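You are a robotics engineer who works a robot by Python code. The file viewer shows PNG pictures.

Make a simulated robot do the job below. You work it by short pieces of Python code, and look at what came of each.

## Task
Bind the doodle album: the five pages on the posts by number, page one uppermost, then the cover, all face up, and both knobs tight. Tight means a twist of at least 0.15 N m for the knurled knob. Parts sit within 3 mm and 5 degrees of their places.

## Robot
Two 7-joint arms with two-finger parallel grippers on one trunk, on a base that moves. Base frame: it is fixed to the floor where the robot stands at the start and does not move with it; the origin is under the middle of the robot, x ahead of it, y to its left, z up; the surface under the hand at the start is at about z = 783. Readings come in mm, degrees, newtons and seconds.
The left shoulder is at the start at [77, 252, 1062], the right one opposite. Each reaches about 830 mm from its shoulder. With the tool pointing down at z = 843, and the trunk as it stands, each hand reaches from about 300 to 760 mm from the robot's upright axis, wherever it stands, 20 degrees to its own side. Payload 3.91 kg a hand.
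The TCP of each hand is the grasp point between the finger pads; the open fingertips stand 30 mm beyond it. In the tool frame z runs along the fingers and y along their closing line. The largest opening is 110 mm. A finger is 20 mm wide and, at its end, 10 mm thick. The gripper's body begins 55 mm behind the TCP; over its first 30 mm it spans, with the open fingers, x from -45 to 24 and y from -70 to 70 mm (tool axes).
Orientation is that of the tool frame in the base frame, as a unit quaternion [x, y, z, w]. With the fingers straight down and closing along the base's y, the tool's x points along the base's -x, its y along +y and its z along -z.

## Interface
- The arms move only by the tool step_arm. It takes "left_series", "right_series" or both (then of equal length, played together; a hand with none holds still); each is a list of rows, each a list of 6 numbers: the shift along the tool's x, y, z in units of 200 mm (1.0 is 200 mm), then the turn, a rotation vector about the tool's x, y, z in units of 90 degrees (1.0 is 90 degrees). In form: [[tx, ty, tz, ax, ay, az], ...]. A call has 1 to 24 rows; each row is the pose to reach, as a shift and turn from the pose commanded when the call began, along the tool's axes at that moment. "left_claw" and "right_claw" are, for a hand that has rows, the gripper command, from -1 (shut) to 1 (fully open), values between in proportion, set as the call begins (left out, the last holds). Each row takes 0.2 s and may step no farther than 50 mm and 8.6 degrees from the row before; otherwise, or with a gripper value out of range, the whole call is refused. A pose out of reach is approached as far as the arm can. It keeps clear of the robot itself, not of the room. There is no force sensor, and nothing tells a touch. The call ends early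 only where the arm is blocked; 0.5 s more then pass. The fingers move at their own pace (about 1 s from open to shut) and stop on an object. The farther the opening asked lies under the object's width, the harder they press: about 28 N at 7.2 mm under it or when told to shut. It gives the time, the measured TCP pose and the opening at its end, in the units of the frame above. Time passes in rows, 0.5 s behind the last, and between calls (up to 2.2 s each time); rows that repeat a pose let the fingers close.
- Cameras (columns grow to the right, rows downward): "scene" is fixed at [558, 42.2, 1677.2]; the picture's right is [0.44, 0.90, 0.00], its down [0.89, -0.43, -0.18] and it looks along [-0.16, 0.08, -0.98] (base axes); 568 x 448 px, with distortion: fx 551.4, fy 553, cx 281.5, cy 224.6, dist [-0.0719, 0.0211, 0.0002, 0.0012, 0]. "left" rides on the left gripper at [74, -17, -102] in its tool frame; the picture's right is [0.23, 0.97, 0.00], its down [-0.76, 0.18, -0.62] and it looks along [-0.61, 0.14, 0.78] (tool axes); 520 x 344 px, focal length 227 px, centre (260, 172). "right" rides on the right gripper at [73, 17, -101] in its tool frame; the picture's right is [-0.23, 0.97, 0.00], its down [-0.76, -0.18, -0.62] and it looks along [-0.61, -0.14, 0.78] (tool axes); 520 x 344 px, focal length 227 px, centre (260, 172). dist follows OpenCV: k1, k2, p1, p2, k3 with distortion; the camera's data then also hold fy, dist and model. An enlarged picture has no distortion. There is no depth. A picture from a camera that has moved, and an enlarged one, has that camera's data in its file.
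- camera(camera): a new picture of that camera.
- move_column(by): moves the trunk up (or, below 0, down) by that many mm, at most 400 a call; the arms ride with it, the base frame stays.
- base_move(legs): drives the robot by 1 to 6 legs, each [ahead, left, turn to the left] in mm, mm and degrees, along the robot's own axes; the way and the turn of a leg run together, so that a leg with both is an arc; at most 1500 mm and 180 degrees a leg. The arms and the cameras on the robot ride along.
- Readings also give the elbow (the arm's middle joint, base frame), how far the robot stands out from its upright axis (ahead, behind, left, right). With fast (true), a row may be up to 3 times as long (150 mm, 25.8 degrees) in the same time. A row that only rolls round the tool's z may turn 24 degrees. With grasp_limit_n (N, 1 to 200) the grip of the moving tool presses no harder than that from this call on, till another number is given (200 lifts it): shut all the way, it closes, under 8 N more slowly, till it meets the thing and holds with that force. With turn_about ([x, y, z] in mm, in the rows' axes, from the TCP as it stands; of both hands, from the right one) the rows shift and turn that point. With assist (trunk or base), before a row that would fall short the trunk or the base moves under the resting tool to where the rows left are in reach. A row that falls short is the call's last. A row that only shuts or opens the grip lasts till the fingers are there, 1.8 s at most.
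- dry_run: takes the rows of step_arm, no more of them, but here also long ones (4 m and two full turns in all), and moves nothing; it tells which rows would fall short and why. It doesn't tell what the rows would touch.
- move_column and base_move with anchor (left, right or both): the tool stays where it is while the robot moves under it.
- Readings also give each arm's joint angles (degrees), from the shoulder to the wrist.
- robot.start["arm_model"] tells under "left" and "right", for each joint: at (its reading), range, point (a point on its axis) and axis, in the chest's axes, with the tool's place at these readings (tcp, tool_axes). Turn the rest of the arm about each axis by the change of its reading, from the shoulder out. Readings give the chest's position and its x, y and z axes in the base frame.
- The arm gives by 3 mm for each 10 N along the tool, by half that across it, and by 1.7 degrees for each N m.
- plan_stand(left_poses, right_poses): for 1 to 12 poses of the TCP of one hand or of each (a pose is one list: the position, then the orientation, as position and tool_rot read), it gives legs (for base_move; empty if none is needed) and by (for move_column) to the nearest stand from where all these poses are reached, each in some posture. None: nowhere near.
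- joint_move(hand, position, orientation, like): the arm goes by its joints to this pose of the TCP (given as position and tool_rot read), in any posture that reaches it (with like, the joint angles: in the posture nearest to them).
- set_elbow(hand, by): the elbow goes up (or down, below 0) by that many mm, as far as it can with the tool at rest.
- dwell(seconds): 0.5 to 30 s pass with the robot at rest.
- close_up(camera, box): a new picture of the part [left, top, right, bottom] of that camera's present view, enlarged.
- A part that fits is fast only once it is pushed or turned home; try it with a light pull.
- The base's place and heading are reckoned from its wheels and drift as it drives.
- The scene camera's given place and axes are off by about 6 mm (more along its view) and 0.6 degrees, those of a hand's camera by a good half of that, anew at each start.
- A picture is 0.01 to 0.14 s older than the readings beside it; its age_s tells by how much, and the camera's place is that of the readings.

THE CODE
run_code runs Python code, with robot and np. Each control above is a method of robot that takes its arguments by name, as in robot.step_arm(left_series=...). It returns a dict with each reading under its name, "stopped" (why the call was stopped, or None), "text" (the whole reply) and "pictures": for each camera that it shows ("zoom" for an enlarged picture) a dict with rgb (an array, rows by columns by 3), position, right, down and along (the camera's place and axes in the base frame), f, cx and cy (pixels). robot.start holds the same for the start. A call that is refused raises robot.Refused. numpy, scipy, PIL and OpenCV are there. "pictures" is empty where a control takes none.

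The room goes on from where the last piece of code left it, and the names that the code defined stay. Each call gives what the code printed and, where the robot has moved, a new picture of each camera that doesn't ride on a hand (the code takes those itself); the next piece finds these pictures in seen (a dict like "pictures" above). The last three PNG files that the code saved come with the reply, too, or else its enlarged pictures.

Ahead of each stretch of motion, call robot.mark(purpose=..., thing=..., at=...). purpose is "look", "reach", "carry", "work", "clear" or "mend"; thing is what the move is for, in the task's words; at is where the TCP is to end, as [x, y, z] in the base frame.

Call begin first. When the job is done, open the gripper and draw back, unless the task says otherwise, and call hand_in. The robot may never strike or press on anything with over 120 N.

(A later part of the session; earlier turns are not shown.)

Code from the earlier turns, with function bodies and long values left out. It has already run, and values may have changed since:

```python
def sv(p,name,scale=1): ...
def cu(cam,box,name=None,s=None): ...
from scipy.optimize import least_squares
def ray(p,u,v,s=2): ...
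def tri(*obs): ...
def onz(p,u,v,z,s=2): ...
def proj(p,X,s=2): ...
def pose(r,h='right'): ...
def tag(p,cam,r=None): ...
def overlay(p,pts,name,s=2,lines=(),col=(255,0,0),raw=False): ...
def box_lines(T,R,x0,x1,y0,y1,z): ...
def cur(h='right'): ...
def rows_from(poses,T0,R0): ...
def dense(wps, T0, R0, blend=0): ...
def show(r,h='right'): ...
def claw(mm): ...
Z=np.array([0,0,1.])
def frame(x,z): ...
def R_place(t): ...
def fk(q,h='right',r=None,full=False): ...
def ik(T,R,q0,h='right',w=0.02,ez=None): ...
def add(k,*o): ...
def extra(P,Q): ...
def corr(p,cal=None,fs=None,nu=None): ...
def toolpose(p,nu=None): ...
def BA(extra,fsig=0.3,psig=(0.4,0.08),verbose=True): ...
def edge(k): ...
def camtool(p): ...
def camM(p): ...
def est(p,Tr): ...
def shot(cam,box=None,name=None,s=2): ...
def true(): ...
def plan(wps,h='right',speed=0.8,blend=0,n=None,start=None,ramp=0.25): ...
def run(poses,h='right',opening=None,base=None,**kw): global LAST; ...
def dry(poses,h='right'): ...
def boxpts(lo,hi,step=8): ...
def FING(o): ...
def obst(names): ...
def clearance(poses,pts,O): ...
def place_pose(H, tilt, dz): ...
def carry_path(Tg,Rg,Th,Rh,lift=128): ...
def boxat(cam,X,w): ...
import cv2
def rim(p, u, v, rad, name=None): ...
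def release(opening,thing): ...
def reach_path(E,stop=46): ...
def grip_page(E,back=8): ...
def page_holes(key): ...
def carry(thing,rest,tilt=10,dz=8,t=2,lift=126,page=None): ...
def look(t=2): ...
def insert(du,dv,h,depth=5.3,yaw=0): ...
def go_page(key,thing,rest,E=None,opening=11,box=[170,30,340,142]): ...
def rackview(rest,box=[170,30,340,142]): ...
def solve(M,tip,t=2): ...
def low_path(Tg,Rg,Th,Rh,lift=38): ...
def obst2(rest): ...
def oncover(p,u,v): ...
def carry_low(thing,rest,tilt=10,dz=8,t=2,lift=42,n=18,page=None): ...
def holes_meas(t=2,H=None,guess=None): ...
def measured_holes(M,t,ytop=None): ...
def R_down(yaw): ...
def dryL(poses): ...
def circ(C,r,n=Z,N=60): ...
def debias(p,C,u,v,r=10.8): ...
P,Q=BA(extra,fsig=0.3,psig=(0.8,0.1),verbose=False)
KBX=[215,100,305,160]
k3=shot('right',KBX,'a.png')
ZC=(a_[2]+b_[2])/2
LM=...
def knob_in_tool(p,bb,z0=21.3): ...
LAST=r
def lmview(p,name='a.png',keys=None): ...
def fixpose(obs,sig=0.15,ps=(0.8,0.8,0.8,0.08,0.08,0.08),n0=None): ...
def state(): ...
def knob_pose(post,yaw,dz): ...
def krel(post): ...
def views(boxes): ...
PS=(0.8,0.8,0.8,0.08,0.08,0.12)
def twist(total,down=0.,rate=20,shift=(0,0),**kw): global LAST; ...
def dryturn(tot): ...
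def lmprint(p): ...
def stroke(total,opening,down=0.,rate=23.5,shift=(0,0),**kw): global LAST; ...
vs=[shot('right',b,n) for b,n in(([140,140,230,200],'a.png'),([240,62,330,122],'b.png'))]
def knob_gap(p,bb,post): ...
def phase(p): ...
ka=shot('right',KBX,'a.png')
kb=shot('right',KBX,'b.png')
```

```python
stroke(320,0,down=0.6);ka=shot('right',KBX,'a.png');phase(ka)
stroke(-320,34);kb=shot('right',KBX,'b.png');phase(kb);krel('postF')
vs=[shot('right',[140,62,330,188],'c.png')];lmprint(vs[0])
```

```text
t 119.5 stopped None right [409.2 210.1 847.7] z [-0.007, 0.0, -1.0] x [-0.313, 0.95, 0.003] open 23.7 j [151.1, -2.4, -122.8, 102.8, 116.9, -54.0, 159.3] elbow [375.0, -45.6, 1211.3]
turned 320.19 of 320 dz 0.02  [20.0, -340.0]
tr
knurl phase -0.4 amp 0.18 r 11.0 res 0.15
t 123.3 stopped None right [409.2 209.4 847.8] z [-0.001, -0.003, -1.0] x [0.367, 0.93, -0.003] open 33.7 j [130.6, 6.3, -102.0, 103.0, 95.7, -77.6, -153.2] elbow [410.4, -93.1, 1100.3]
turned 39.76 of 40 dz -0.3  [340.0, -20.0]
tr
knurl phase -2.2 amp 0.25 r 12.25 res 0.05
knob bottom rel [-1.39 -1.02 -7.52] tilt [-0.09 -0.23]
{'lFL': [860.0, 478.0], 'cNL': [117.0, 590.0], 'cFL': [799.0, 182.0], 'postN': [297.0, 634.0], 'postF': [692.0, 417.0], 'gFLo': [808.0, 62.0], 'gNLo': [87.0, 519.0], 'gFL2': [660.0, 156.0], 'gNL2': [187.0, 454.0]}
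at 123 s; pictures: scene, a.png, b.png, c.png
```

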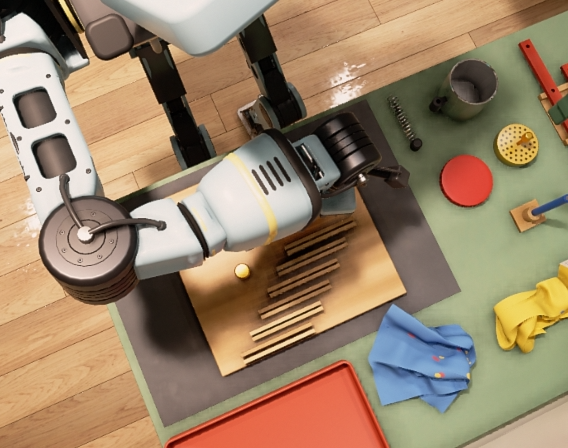

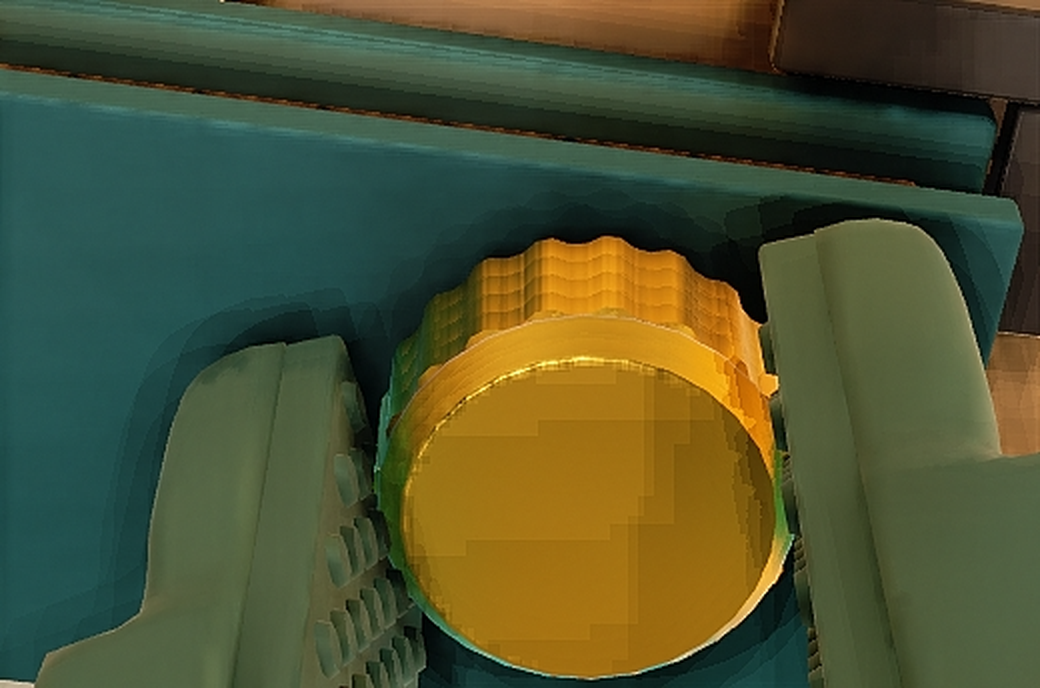

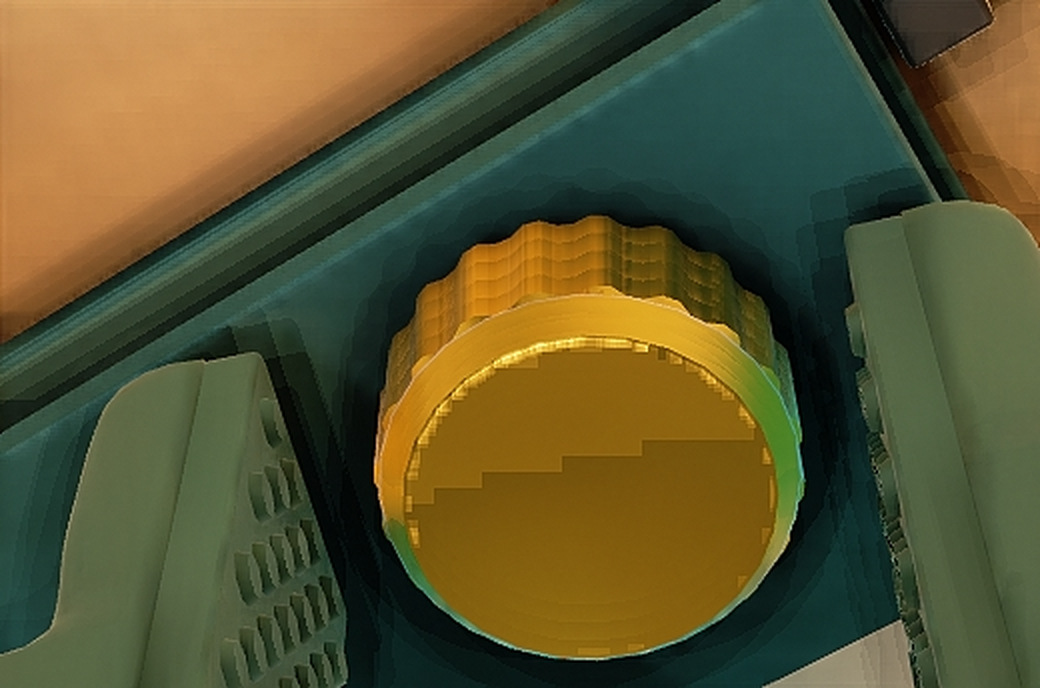

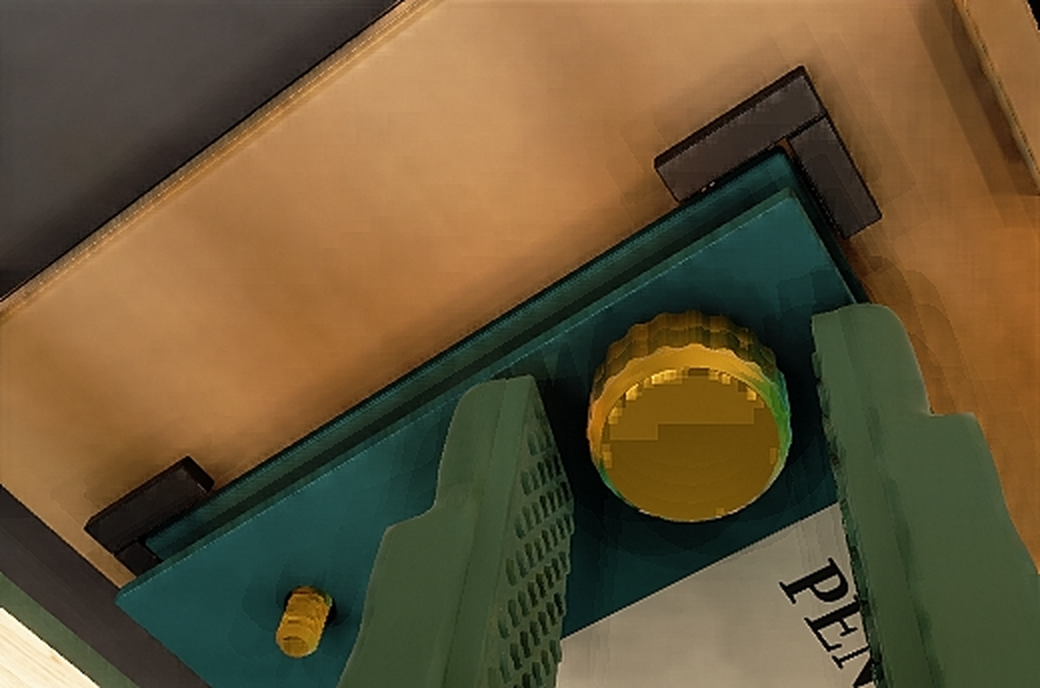

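```python
fixpose([(vs[0],295,641,P['postN']),(vs[0],115,601,LM['cNL']),(vs[0],84,529,LM['gNLo']),(vs[0],794,195,LM['cFL']),(vs[0],805,73,LM['gFLo']),(vs[0],655,168,LM['gFL2'])],ps=PS)
d=krel('postF');knob_gap(kb,[404,336,778,657],'postF')
vs=[shot('right',b,n) for b,n in(([140,140,230,200],'a.png'),([240,62,330,122],'b.png'))]
for p in vs: lmprint(p)
```

```text
fix [ 0.85 -1.07 -0.78 -0.01 -0.03 -0.25] res [-0.14  0.52 -0.03 -0.14  0.12 -0.04  0.08 -0.07 -0.15  0.09  0.09 -0.05] true [411.39 208.28 846.95]
knob bottom rel [-0.33 -0.31 -8.3 ] tilt [-0.06 -0.25]
knob top [  0.1   -0.08 826.95] gap to cover 2.94 [-1.06 -0.42 -0.4   0.36  0.98 -0.8 ]
{'lNL': [757.0, 651.0], 'cNL': [242.0, 366.0], 'postN': [619.0, 460.0], 'gNLo': [179.0, 216.0], 'gNL2': [387.0, 80.0]}
{'cFL': [523.0, 408.0], 'gFLo': [543.0, 155.0], 'gFL2': [232.0, 352.0]}
at 123 s; pictures: a.png, b.png
```

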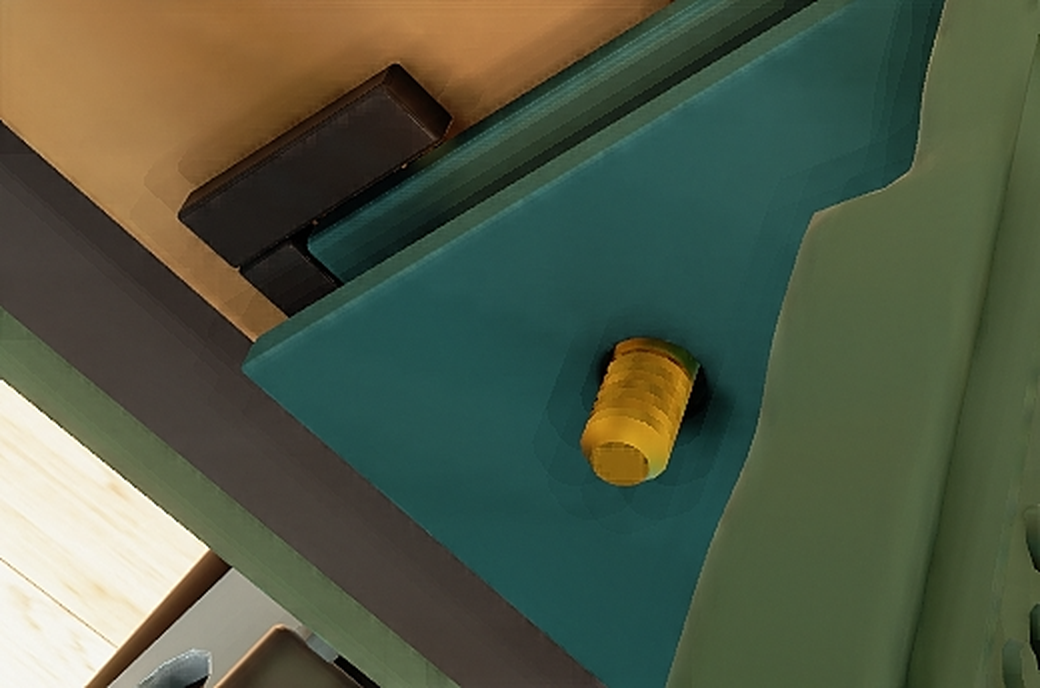

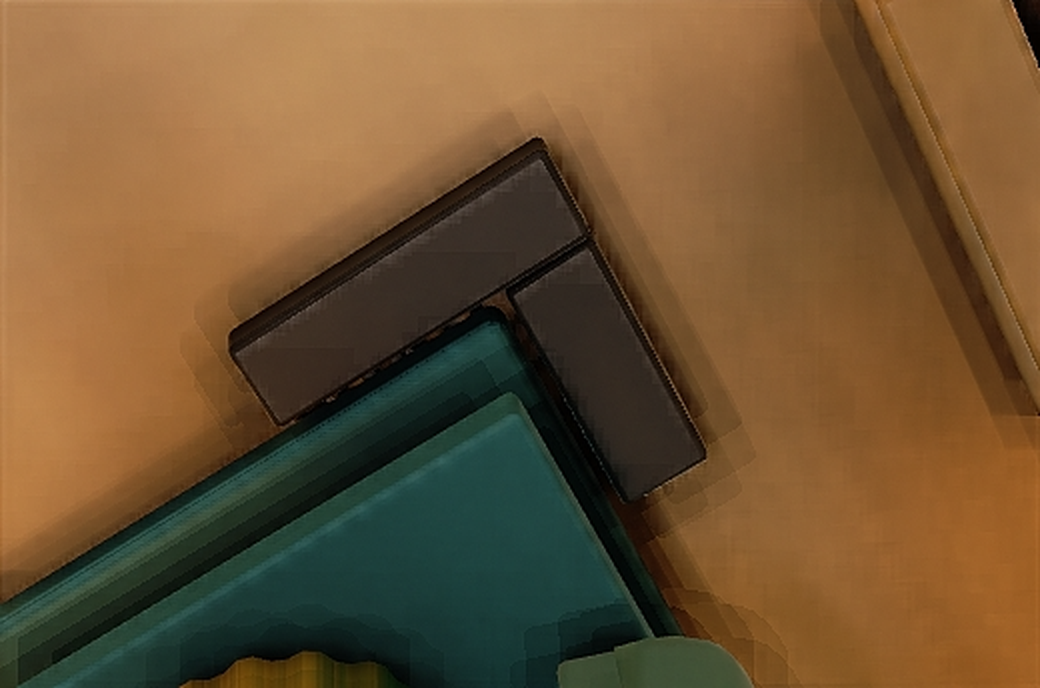

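```python
fixpose([(vs[0],620,463,P['postN']),(vs[0],242,369,LM['cNL']),(vs[1],524,412,LM['cFL'])],ps=PS)
d=krel('postF');knob_gap(kb,[404,336,778,657],'postF')
stroke(320,0,down=0.4,shift=(-d[0]*0.8,-d[1]*0.8));ka=shot('right',KBX,'a.png');phase(ka)
stroke(-320,34);kb=shot('right',KBX,'c.png');phase(kb);krel('postF')
vs=[shot('right',[140,82,330,208],'b.png')];lmprint(vs[0])
```

```text
fix [ 0.88 -0.94 -0.98 -0.   -0.02 -0.24] res [-0.07 -0.03  0.04 -0.02  0.03  0.01] true [411.43 208.41 846.75]
knob bottom rel [-0.3  -0.17 -8.5 ] tilt [-0.07 -0.24]
knob top [  0.08  -0.06 826.55] gap to cover 2.53 [-0.75 -0.28 -0.39  0.25  0.78 -0.6 ]
t 128.2 stopped None right [410.9 209.8 846.5] z [-0.003, 0.002, -1.0] x [-0.316, 0.949, 0.003] open 23.9 j [150.5, -2.0, -122.2, 102.8, 115.8, -54.7, 159.8] elbow [381.2, -50.2, 1201.5]
turned 320.11 of 320 dz 0.25  [20.0, -330.0]
tr
knurl phase -6.3 amp 0.3 r 12.13 res 0.06
t 132.2 stopped None right [410.7 209.8 847.9] z [-0.001, -0.003, -1.0] x [0.372, 0.928, -0.003] open 33.8 j [129.9, 6.2, -101.6, 102.7, 95.2, -78.1, -153.0] elbow [409.3, -92.4, 1099.8]
turned 40.17 of 40 dz 0.71  [340.0, -10.0]
tr
knurl phase -7.9 amp 0.27 r 12.31 res 0.03
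knob bottom rel [-0.52 -0.15 -7.54] tilt [ 0.08 -0.28]
{'lNL': [364.0, 625.0], 'lFL': [858.0, 375.0], 'cNL': [119.0, 491.0], 'cFL': [795.0, 82.0], 'postN': [298.0, 534.0], 'postF': [690.0, 317.0], 't1': [639.0, 631.0], 'gNLo': [89.0, 420.0], 'gFL2': [656.0, 57.0], 'gNL2': [188.0, 355.0], 't3': [748.0, 621.0]}
at 132 s; pictures: scene, a.png, c.png, b.png
```

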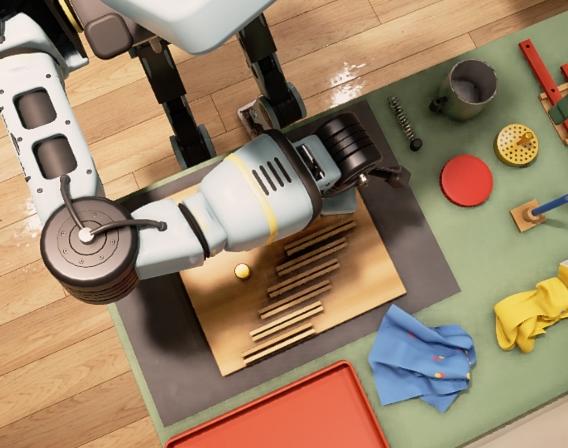

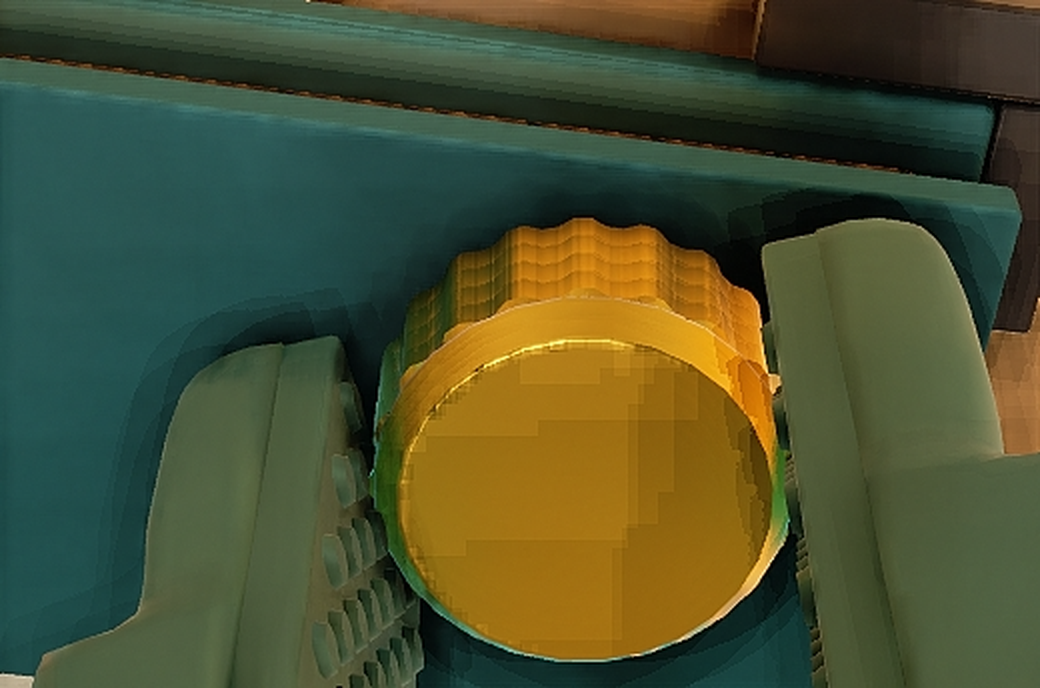

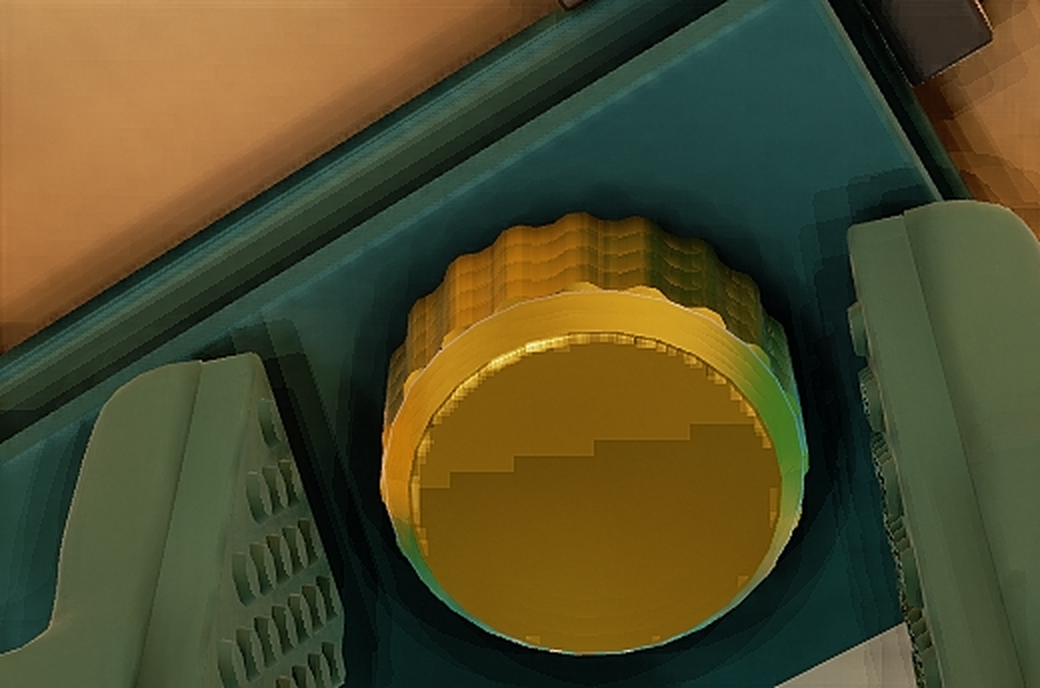

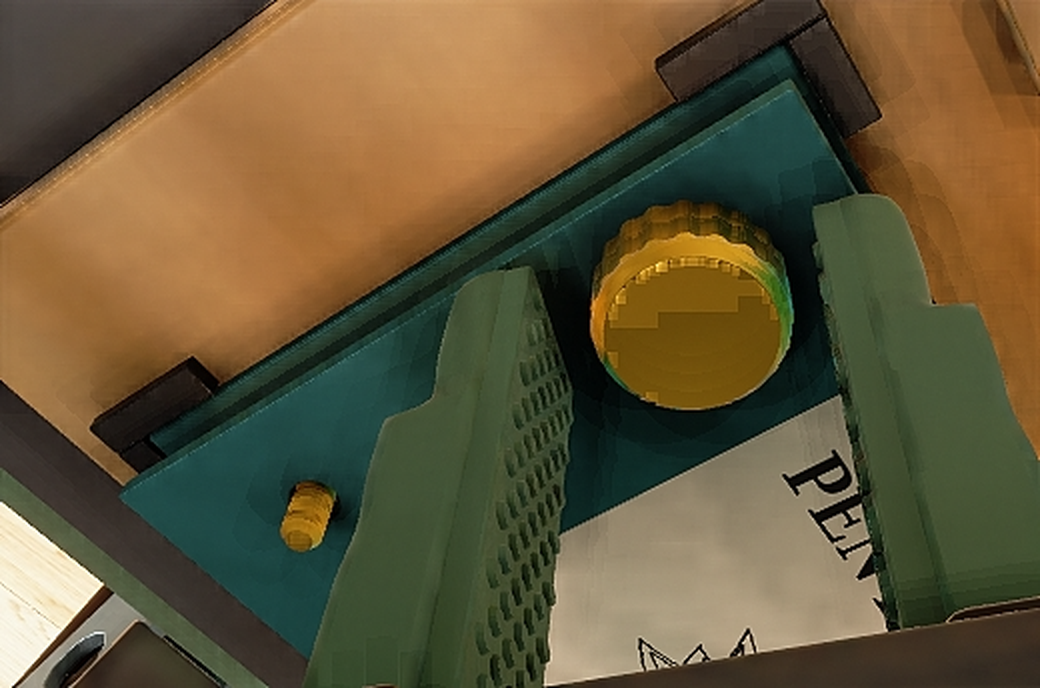

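```python
fixpose([(vs[0],299,541,P['postN']),(vs[0],119,496,LM['cNL']),(vs[0],795,89,LM['cFL']),(vs[0],641,638,LM['t1']),(vs[0],751,629,LM['t3'])],ps=PS)
d=krel('postF');knob_gap(kb,[410,332,781,651],'postF')
stroke(320,0,shift=(-d[0]*0.6,-d[1]*0.6));ka=shot('right',KBX,'a.png');phase(ka)
vs=[shot('right',[110,60,330,206],'b.png')];lmprint(vs[0])
```

```text
fix [-0.2  -1.4  -1.14  0.04  0.02 -0.21] res [-0.03  0.03  0.06  0.22  0.33 -0.04 -0.05 -0.03 -0.23 -0.18] true [411.11 208.84 846.57]
knob bottom rel [-0.53  0.26 -8.68] tilt [ 0.07 -0.23]
knob top [ -0.02  -0.01 825.43] gap to cover 1.41 [-0.34 -0.56  0.44  0.42 -0.18 -0.11]
t 136.5 stopped None right [410.7 209.9 847.9] z [-0.003, 0.002, -1.0] x [-0.316, 0.949, 0.003] open 24.1 j [150.1, -1.6, -121.4, 102.9, 115.0, -55.6, 160.2] elbow [380.0, -49.0, 1199.6]
turned 319.77 of 320 dz 1.28  [20.0, -330.0]
tr
knurl phase -4.1 amp 0.27 r 11.67 res 0.09
{'lNL': [232.0, 430.0], 'lFL': [781.0, 491.0], 'cNL': [99.0, 170.0], 'cFL': [914.0, 275.0], 'mid': [453.0, 682.0], 'postN': [271.0, 327.0], 'postF': [735.0, 381.0], 't1': [465.0, 572.0], 't2': [350.0, 583.0], 'gFLo': [954.0, 196.0], 'gNLo': [89.0, 80.0], 'gFL2': [816.0, 178.0], 'gNL2': [243.0, 98.0], 't3': [554.0, 612.0]}
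at 137 s; pictures: scene, a.png, b.png
```

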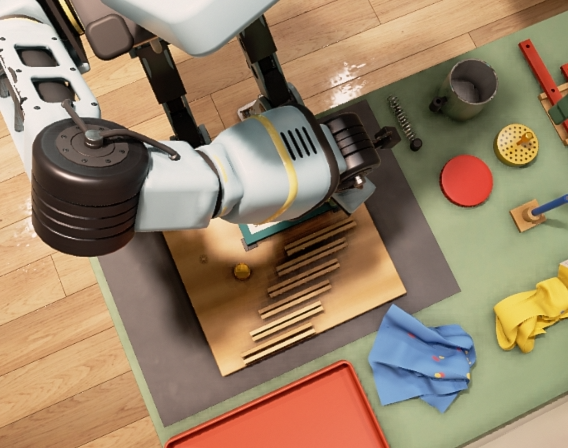

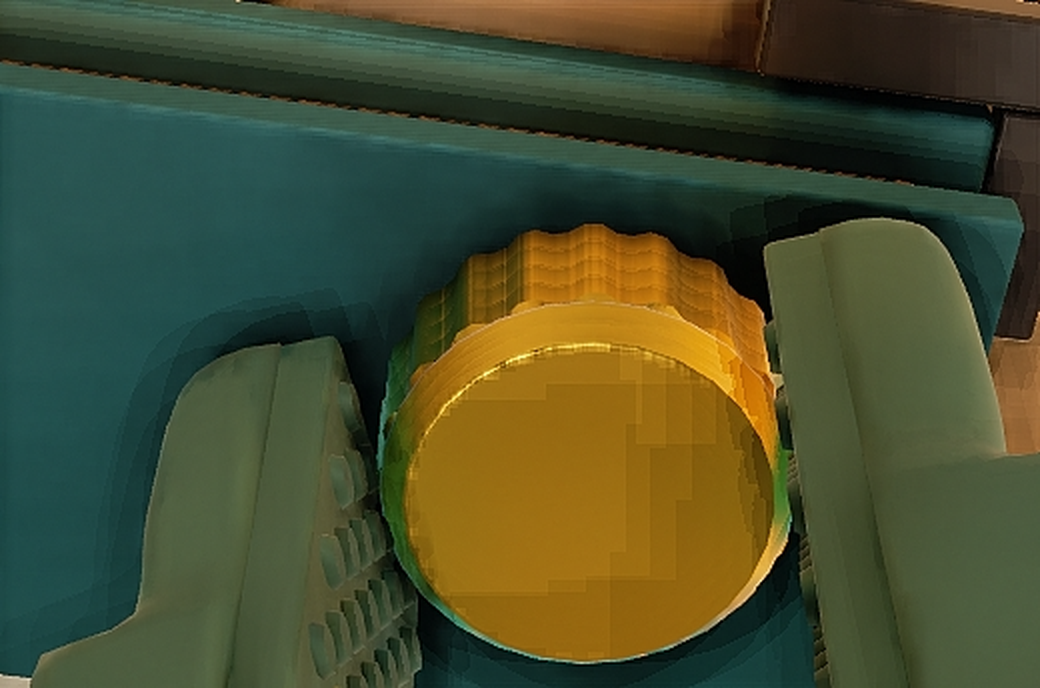

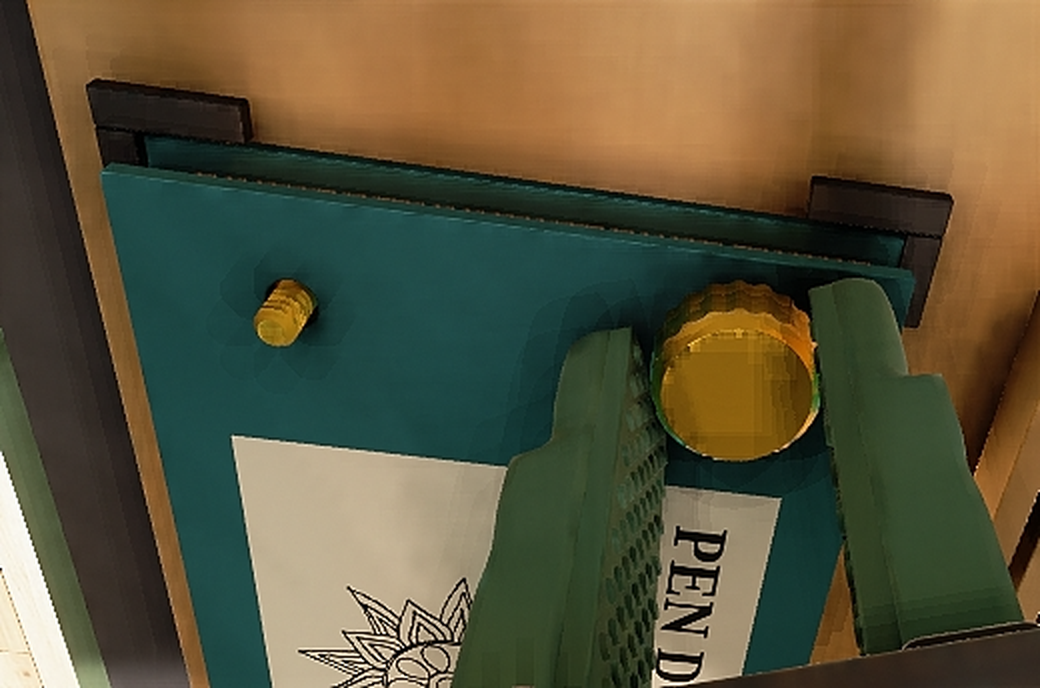

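```python
fixpose([(vs[0],271,329,P['postN']),(vs[0],232,436,LM['lNL']),(vs[0],782,498,LM['lFL']),(vs[0],103,172,LM['cNL']),(vs[0],466,578,LM['t1']),(vs[0],348,587,LM['t2']),(vs[0],914,279,LM['cFL'])],ps=PS)
d=krel('postF');knob_gap(ka,[406,343,773,660],'postF')
```

```text
fix [-0.37 -1.44 -0.61  0.19  0.02 -0.11] res [ 0.05  0.4  -0.02 -0.31 -0.01 -0.41 -0.56  0.33 -0.17 -0.28  0.36 -0.02  0.21  0.13] true [411.3  209.09 847.24]
knob bottom rel [-0.29  0.8  -8.01] tilt [-0.03  0.36]
knob top [  0.04  -0.03 825.82] gap to cover 1.8 [-1.15 -0.96  0.74  0.68  0.38 -0.34]
at 137 s; pictures: none, as the robot has not moved
```

```python
stroke(-320,34);kb=shot('right',KBX,'c.png');phase(kb);krel('postF')
vs=[shot('right',b,n) for b,n in(([140,140,300,220],'a.png'),([240,62,330,122],'b.png'))]
for p in vs: lmprint(p)
```

```text
t 140.4 stopped None right [410.9 209.4 848.1] z [-0.003, 0.001, -1.0] x [0.371, 0.929, -0.001] open 34.2 j [130.5, 6.3, -101.5, 102.9, 95.7, -78.0, -153.0] elbow [408.5, -90.4, 1100.1]
turned 40.21 of 40 dz 0.0  [340.0, -10.0]
tr
knurl phase -6.8 amp 0.27 r 12.46 res 0.02
knob bottom rel [-0.22 -0.66 -8.01] tilt [ 0.1  -0.11]
{'lNL': [426.0, 453.0], 'lFL': [1016.0, 155.0], 'cNL': [134.0, 291.0], 'mid': [847.0, 584.0], 'postN': [347.0, 343.0], 'postF': [815.0, 84.0], 't1': [755.0, 460.0], 't2': [655.0, 537.0], 'gNLo': [98.0, 207.0], 'gNL2': [216.0, 129.0], 't3': [884.0, 449.0]}
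{'cFL': [516.0, 401.0], 'gFLo': [535.0, 149.0], 'gFL2': [225.0, 348.0]}
at 140 s; pictures: scene, c.png, a.png, b.png
```

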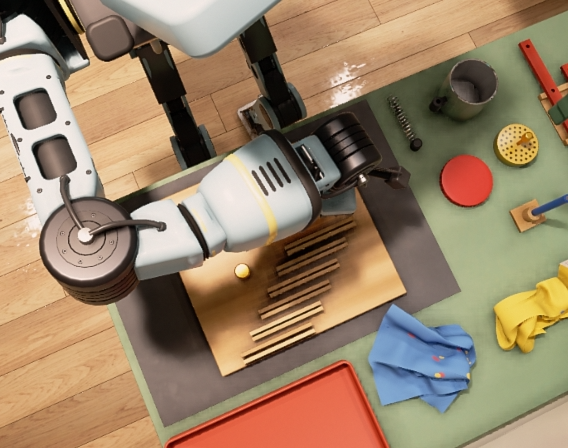

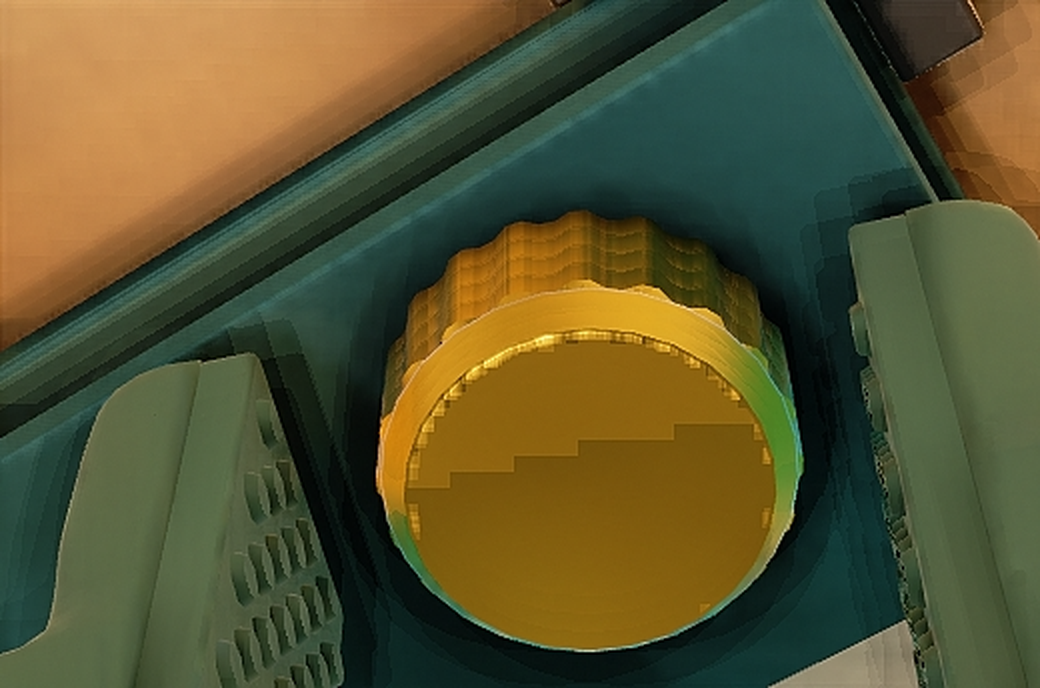

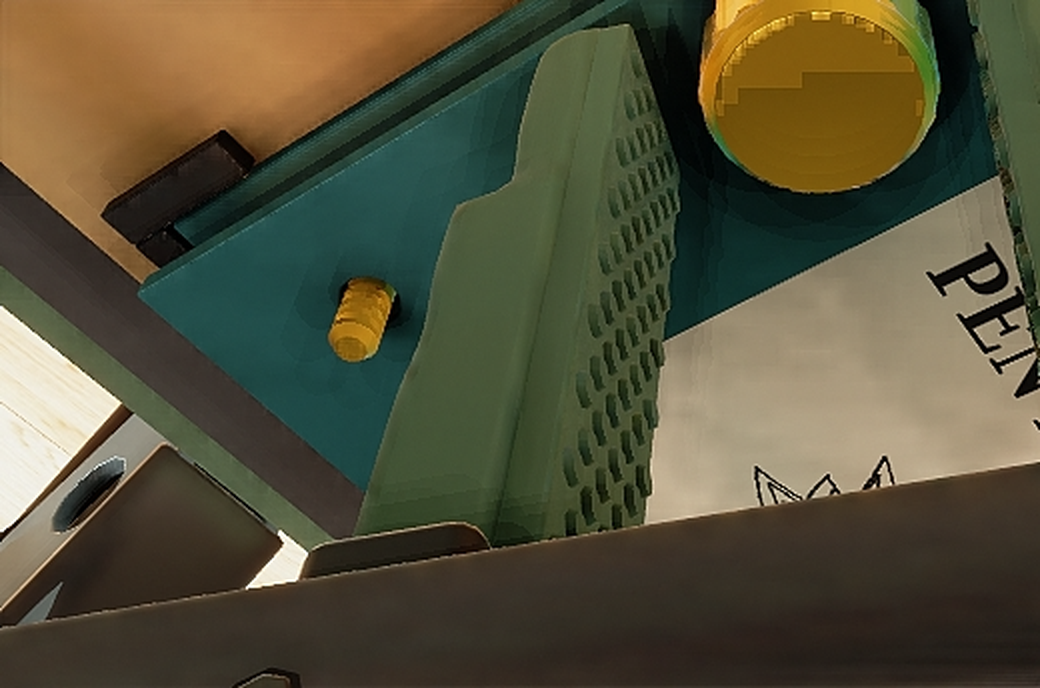

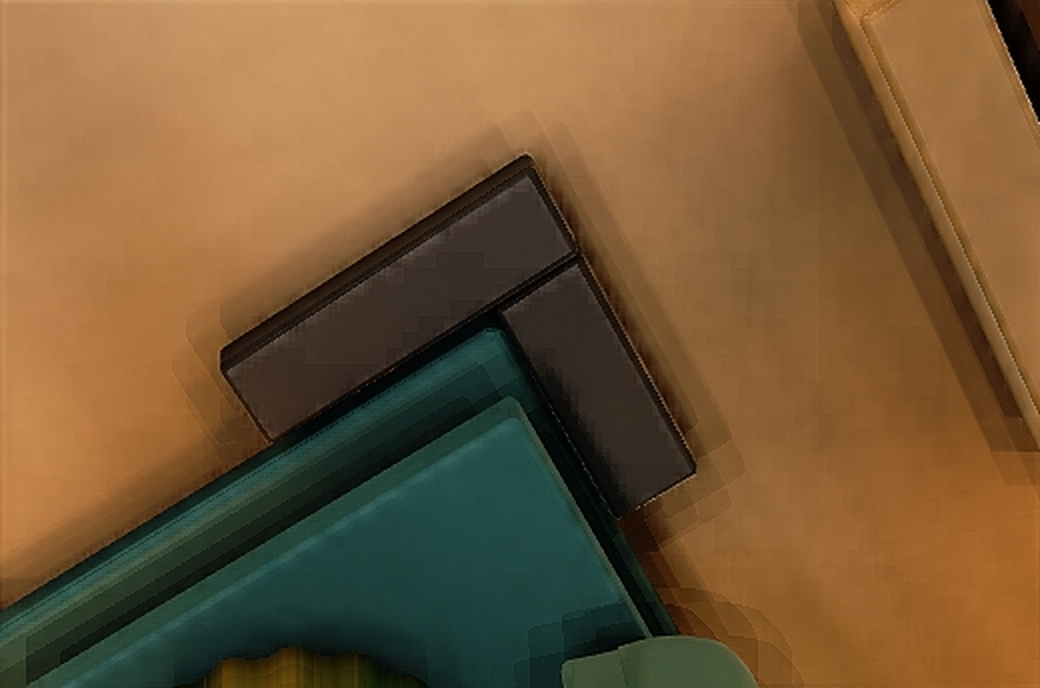

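```python
fixpose([(vs[0],350,348,P['postN']),(vs[0],137,294,LM['cNL']),(vs[1],523,415,LM['cFL']),(vs[0],757,466,LM['t1']),(vs[0],886,457,LM['t3'])],ps=PS)
d=krel('postF');knob_gap(kb,[406,330,776,648],'postF')
stroke(266,0,down=1.0,rate=20);ka=shot('right',KBX,'a.png');phase(ka);krel('postF')
shot('right',name='b.png')
```

```text
fix [-0.15 -1.1  -0.35  0.06  0.03 -0.09] res [-0.    0.05 -0.02  0.23  0.05 -0.01 -0.05 -0.06  0.02 -0.38] true [411.45 208.54 846.89]
knob bottom rel [-0.19  0.07 -8.36] tilt [ 0.07 -0.05]
knob top [  0.05  -0.07 825.45] gap to cover 1.43 [-0.98 -0.87 -0.    0.72  0.55 -0.67]
t 144.9 stopped None right [411.4 209.3 846.5] z [-0.006, 0.001, -1.0] x [-0.954, 0.301, 0.006] open 23.5 j [144.1, 1.8, -115.3, 102.8, 108.3, -62.7, 109.1] elbow [392.7, -66.4, 1170.9]
turned 265.9 of 266 dz -0.45  [70.0, -280.0]
tr
knurl phase -3.7 amp 0.34 r 11.91 res 0.13
knob bottom rel [-0.36 -0.56 -8.81] tilt [-0.26  0.1 ]
at 145 s; pictures: scene, a.png, b.png
```

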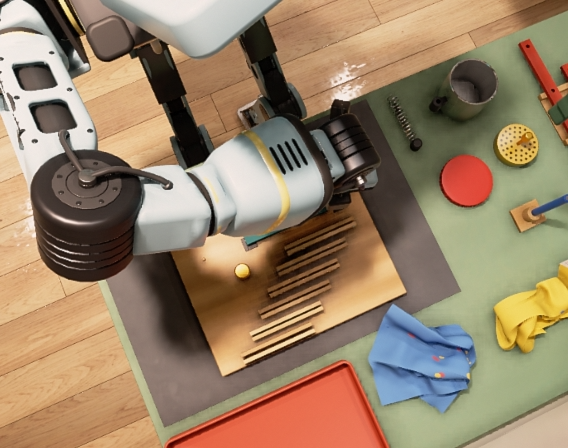

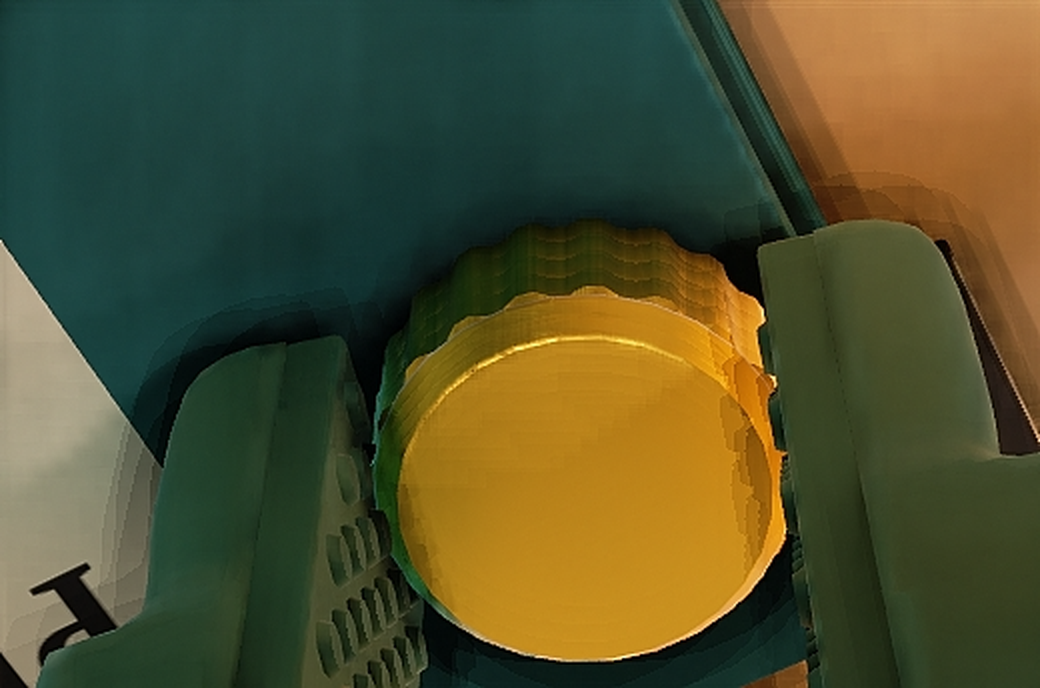

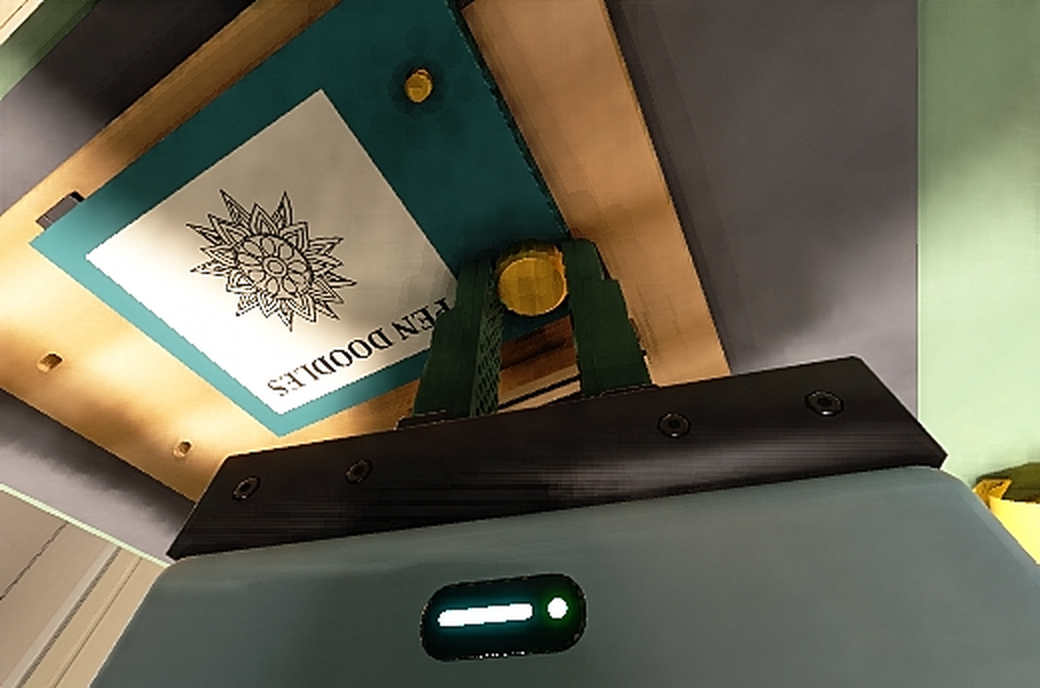

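```python
twist(27,rate=14);ka2=shot('right',KBX,'a.png');phase(ka2);print(LAST['right_opening'])
```

```text
t 146.0 stopped None right [411.2 209.5 846.8] z [-0.007, 0.003, -1.0] x [-0.71, 0.704, 0.007] open 24.2 j [146.5, 0.6, -117.8, 102.8, 111.0, -59.7, 135.1] elbow [388.0, -62.8, 1181.9]
turned 27.209610390620842 of 27 dz 0.21291053747097521
knurl phase 5.2 amp 0.25 r 11.6 res 0.1
24.2
at 146 s; pictures: scene, a.png
```

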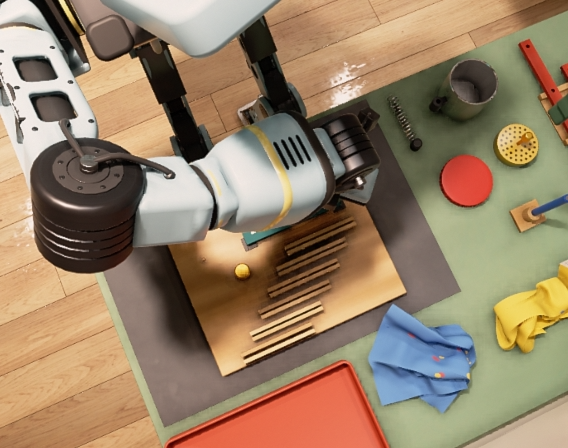

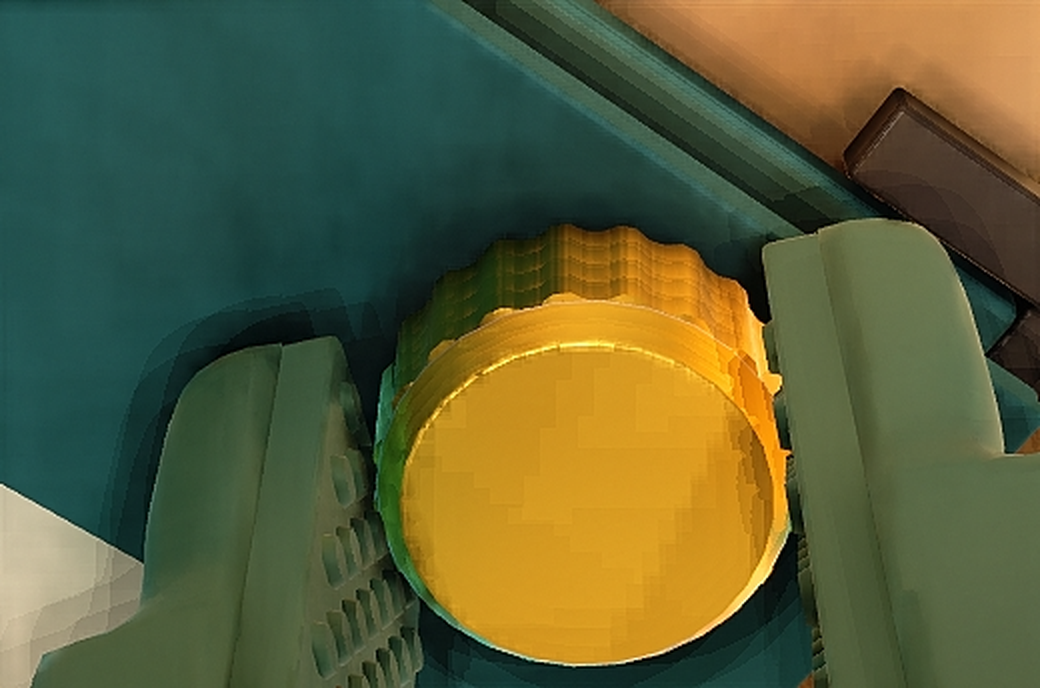

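```python
stroke(27,0,rate=9,grasp_limit_n=200);ka3=shot('right',KBX,'a.png');phase(ka3)
w1=shot('right',[60,10,330,189],'b.png');st1=state();j1=LAST['right_joint angles']
```

```text
t 147.5 stopped None right [411.5 209.8 846.8] z [-0.009, 0.001, -1.0] x [-0.318, 0.948, 0.004] open 23.7 j [148.8, -1.1, -120.6, 102.5, 114.0, -56.7, 160.3] elbow [380.1, -52.7, 1196.2]
turned 26.66 of 27 dz 0.51  [20.0, -330.0]
tr
knurl phase 0.3 amp 0.25 r 11.6 res 0.1
at 147 s; pictures: scene, a.png, b.png
```

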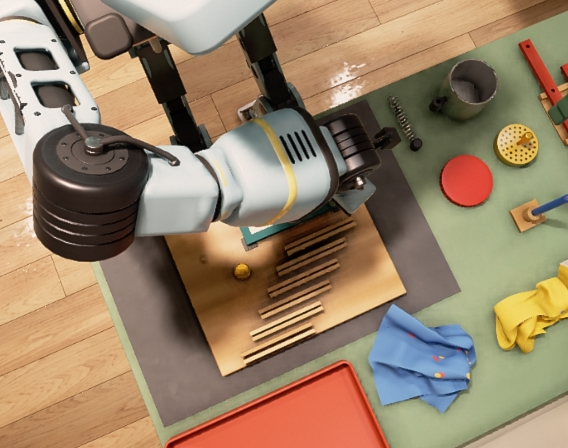

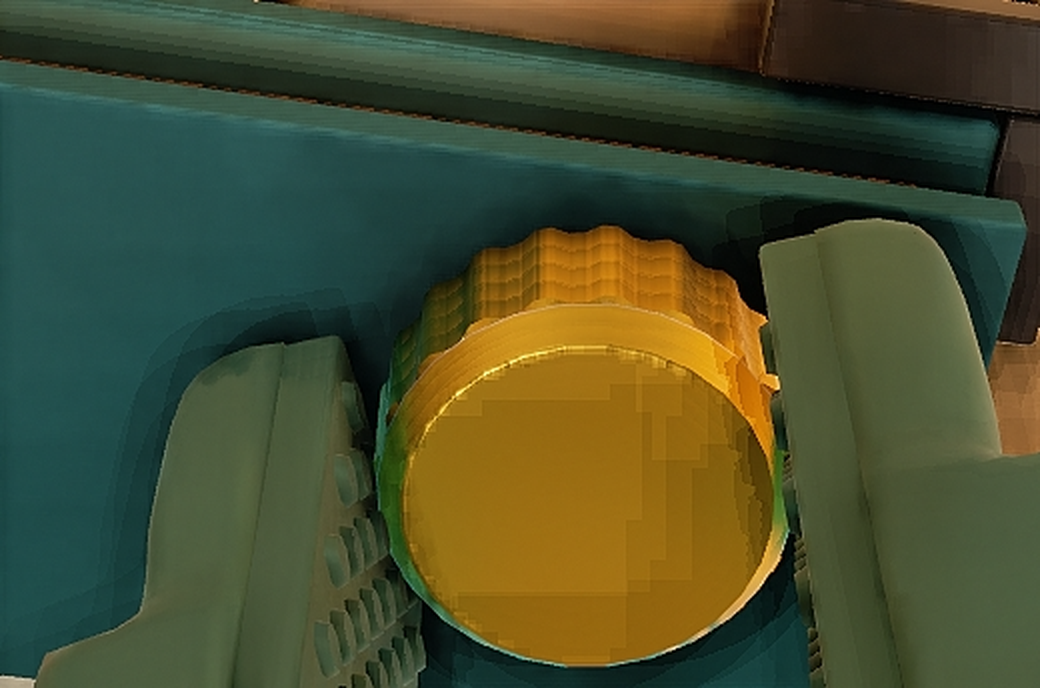

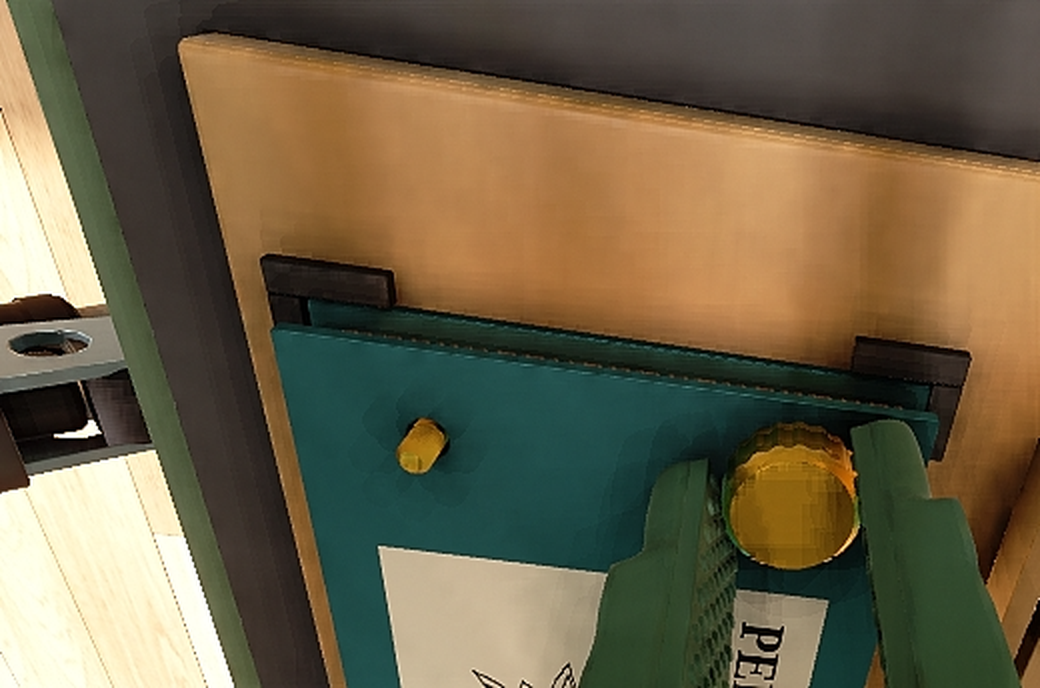

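```python
robot.mark(purpose='clear',thing='first knob',at=[float(P['postF'][0]),float(P['postF'][1]),875.])
T,R=true();run([(T,R)],opening=37)
w2=shot('right',[60,10,330,189],'b.png');st2=state();j2=LAST['right_joint angles']
print('spring-back',(st1[1].inv()*st2[1]).as_rotvec(degrees=True),np.array(j2)-j1)
kc=shot('right',KBX,'a.png');phase(kc)
def yaw_between(p1,p2,mask):
    g=[cv2.cvtColor(np.asarray(p['rgb']).astype(np.uint8),cv2.COLOR_RGB2GRAY) for p in(p1,p2)]
    pts=cv2.goodFeaturesToTrack(g[0],60,0.02,8,mask=mask);q,ok,_=cv2.calcOpticalFlowPyrLK(g[0],g[1],pts,None,winSize=(15,15));k=ok[:,0]==1
    A=np.array([onz(corr(p1),*(u+0.5),797,1)[:2] for u in pts[k,0]]);B=np.array([onz(corr(p1),*(u+0.5),797,1)[:2] for u in q[k,0]])
    M_,inl=cv2.estimateAffinePartial2D(A,B,ransacReprojThreshold=0.25);print('picture yaw',np.degrees(np.arctan2(M_[1,0],M_[0,0])),inl.sum(),len(A))
mk=np.zeros((344,520),np.uint8);mk[10:160,80:210]=255;mk[160:192,420:495]=255;yaw_between(w1,w2,mk)
```

```text
t 148.2 stopped None right [411.4 209.8 846.7] z [-0.007, 0.0, -1.0] x [-0.313, 0.95, 0.003] open 37.6 j [148.8, -1.1, -120.6, 102.6, 114.1, -56.7, 160.7] elbow [380.1, -52.7, 1196.2]
  est [411.65 208.43 846.98] err [ 0.17 -0.39 -0.18] [ 0.07  0.08 -0.39]
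spring-back [0.05 0.09 0.39] [0.  0.  0.  0.1 0.1 0.  0.4]
knurl phase 0.4 amp 0.25 r 11.55 res 0.1
picture yaw 0.4378644286798411 23 50
at 148 s; pictures: scene, b.png, a.png
```

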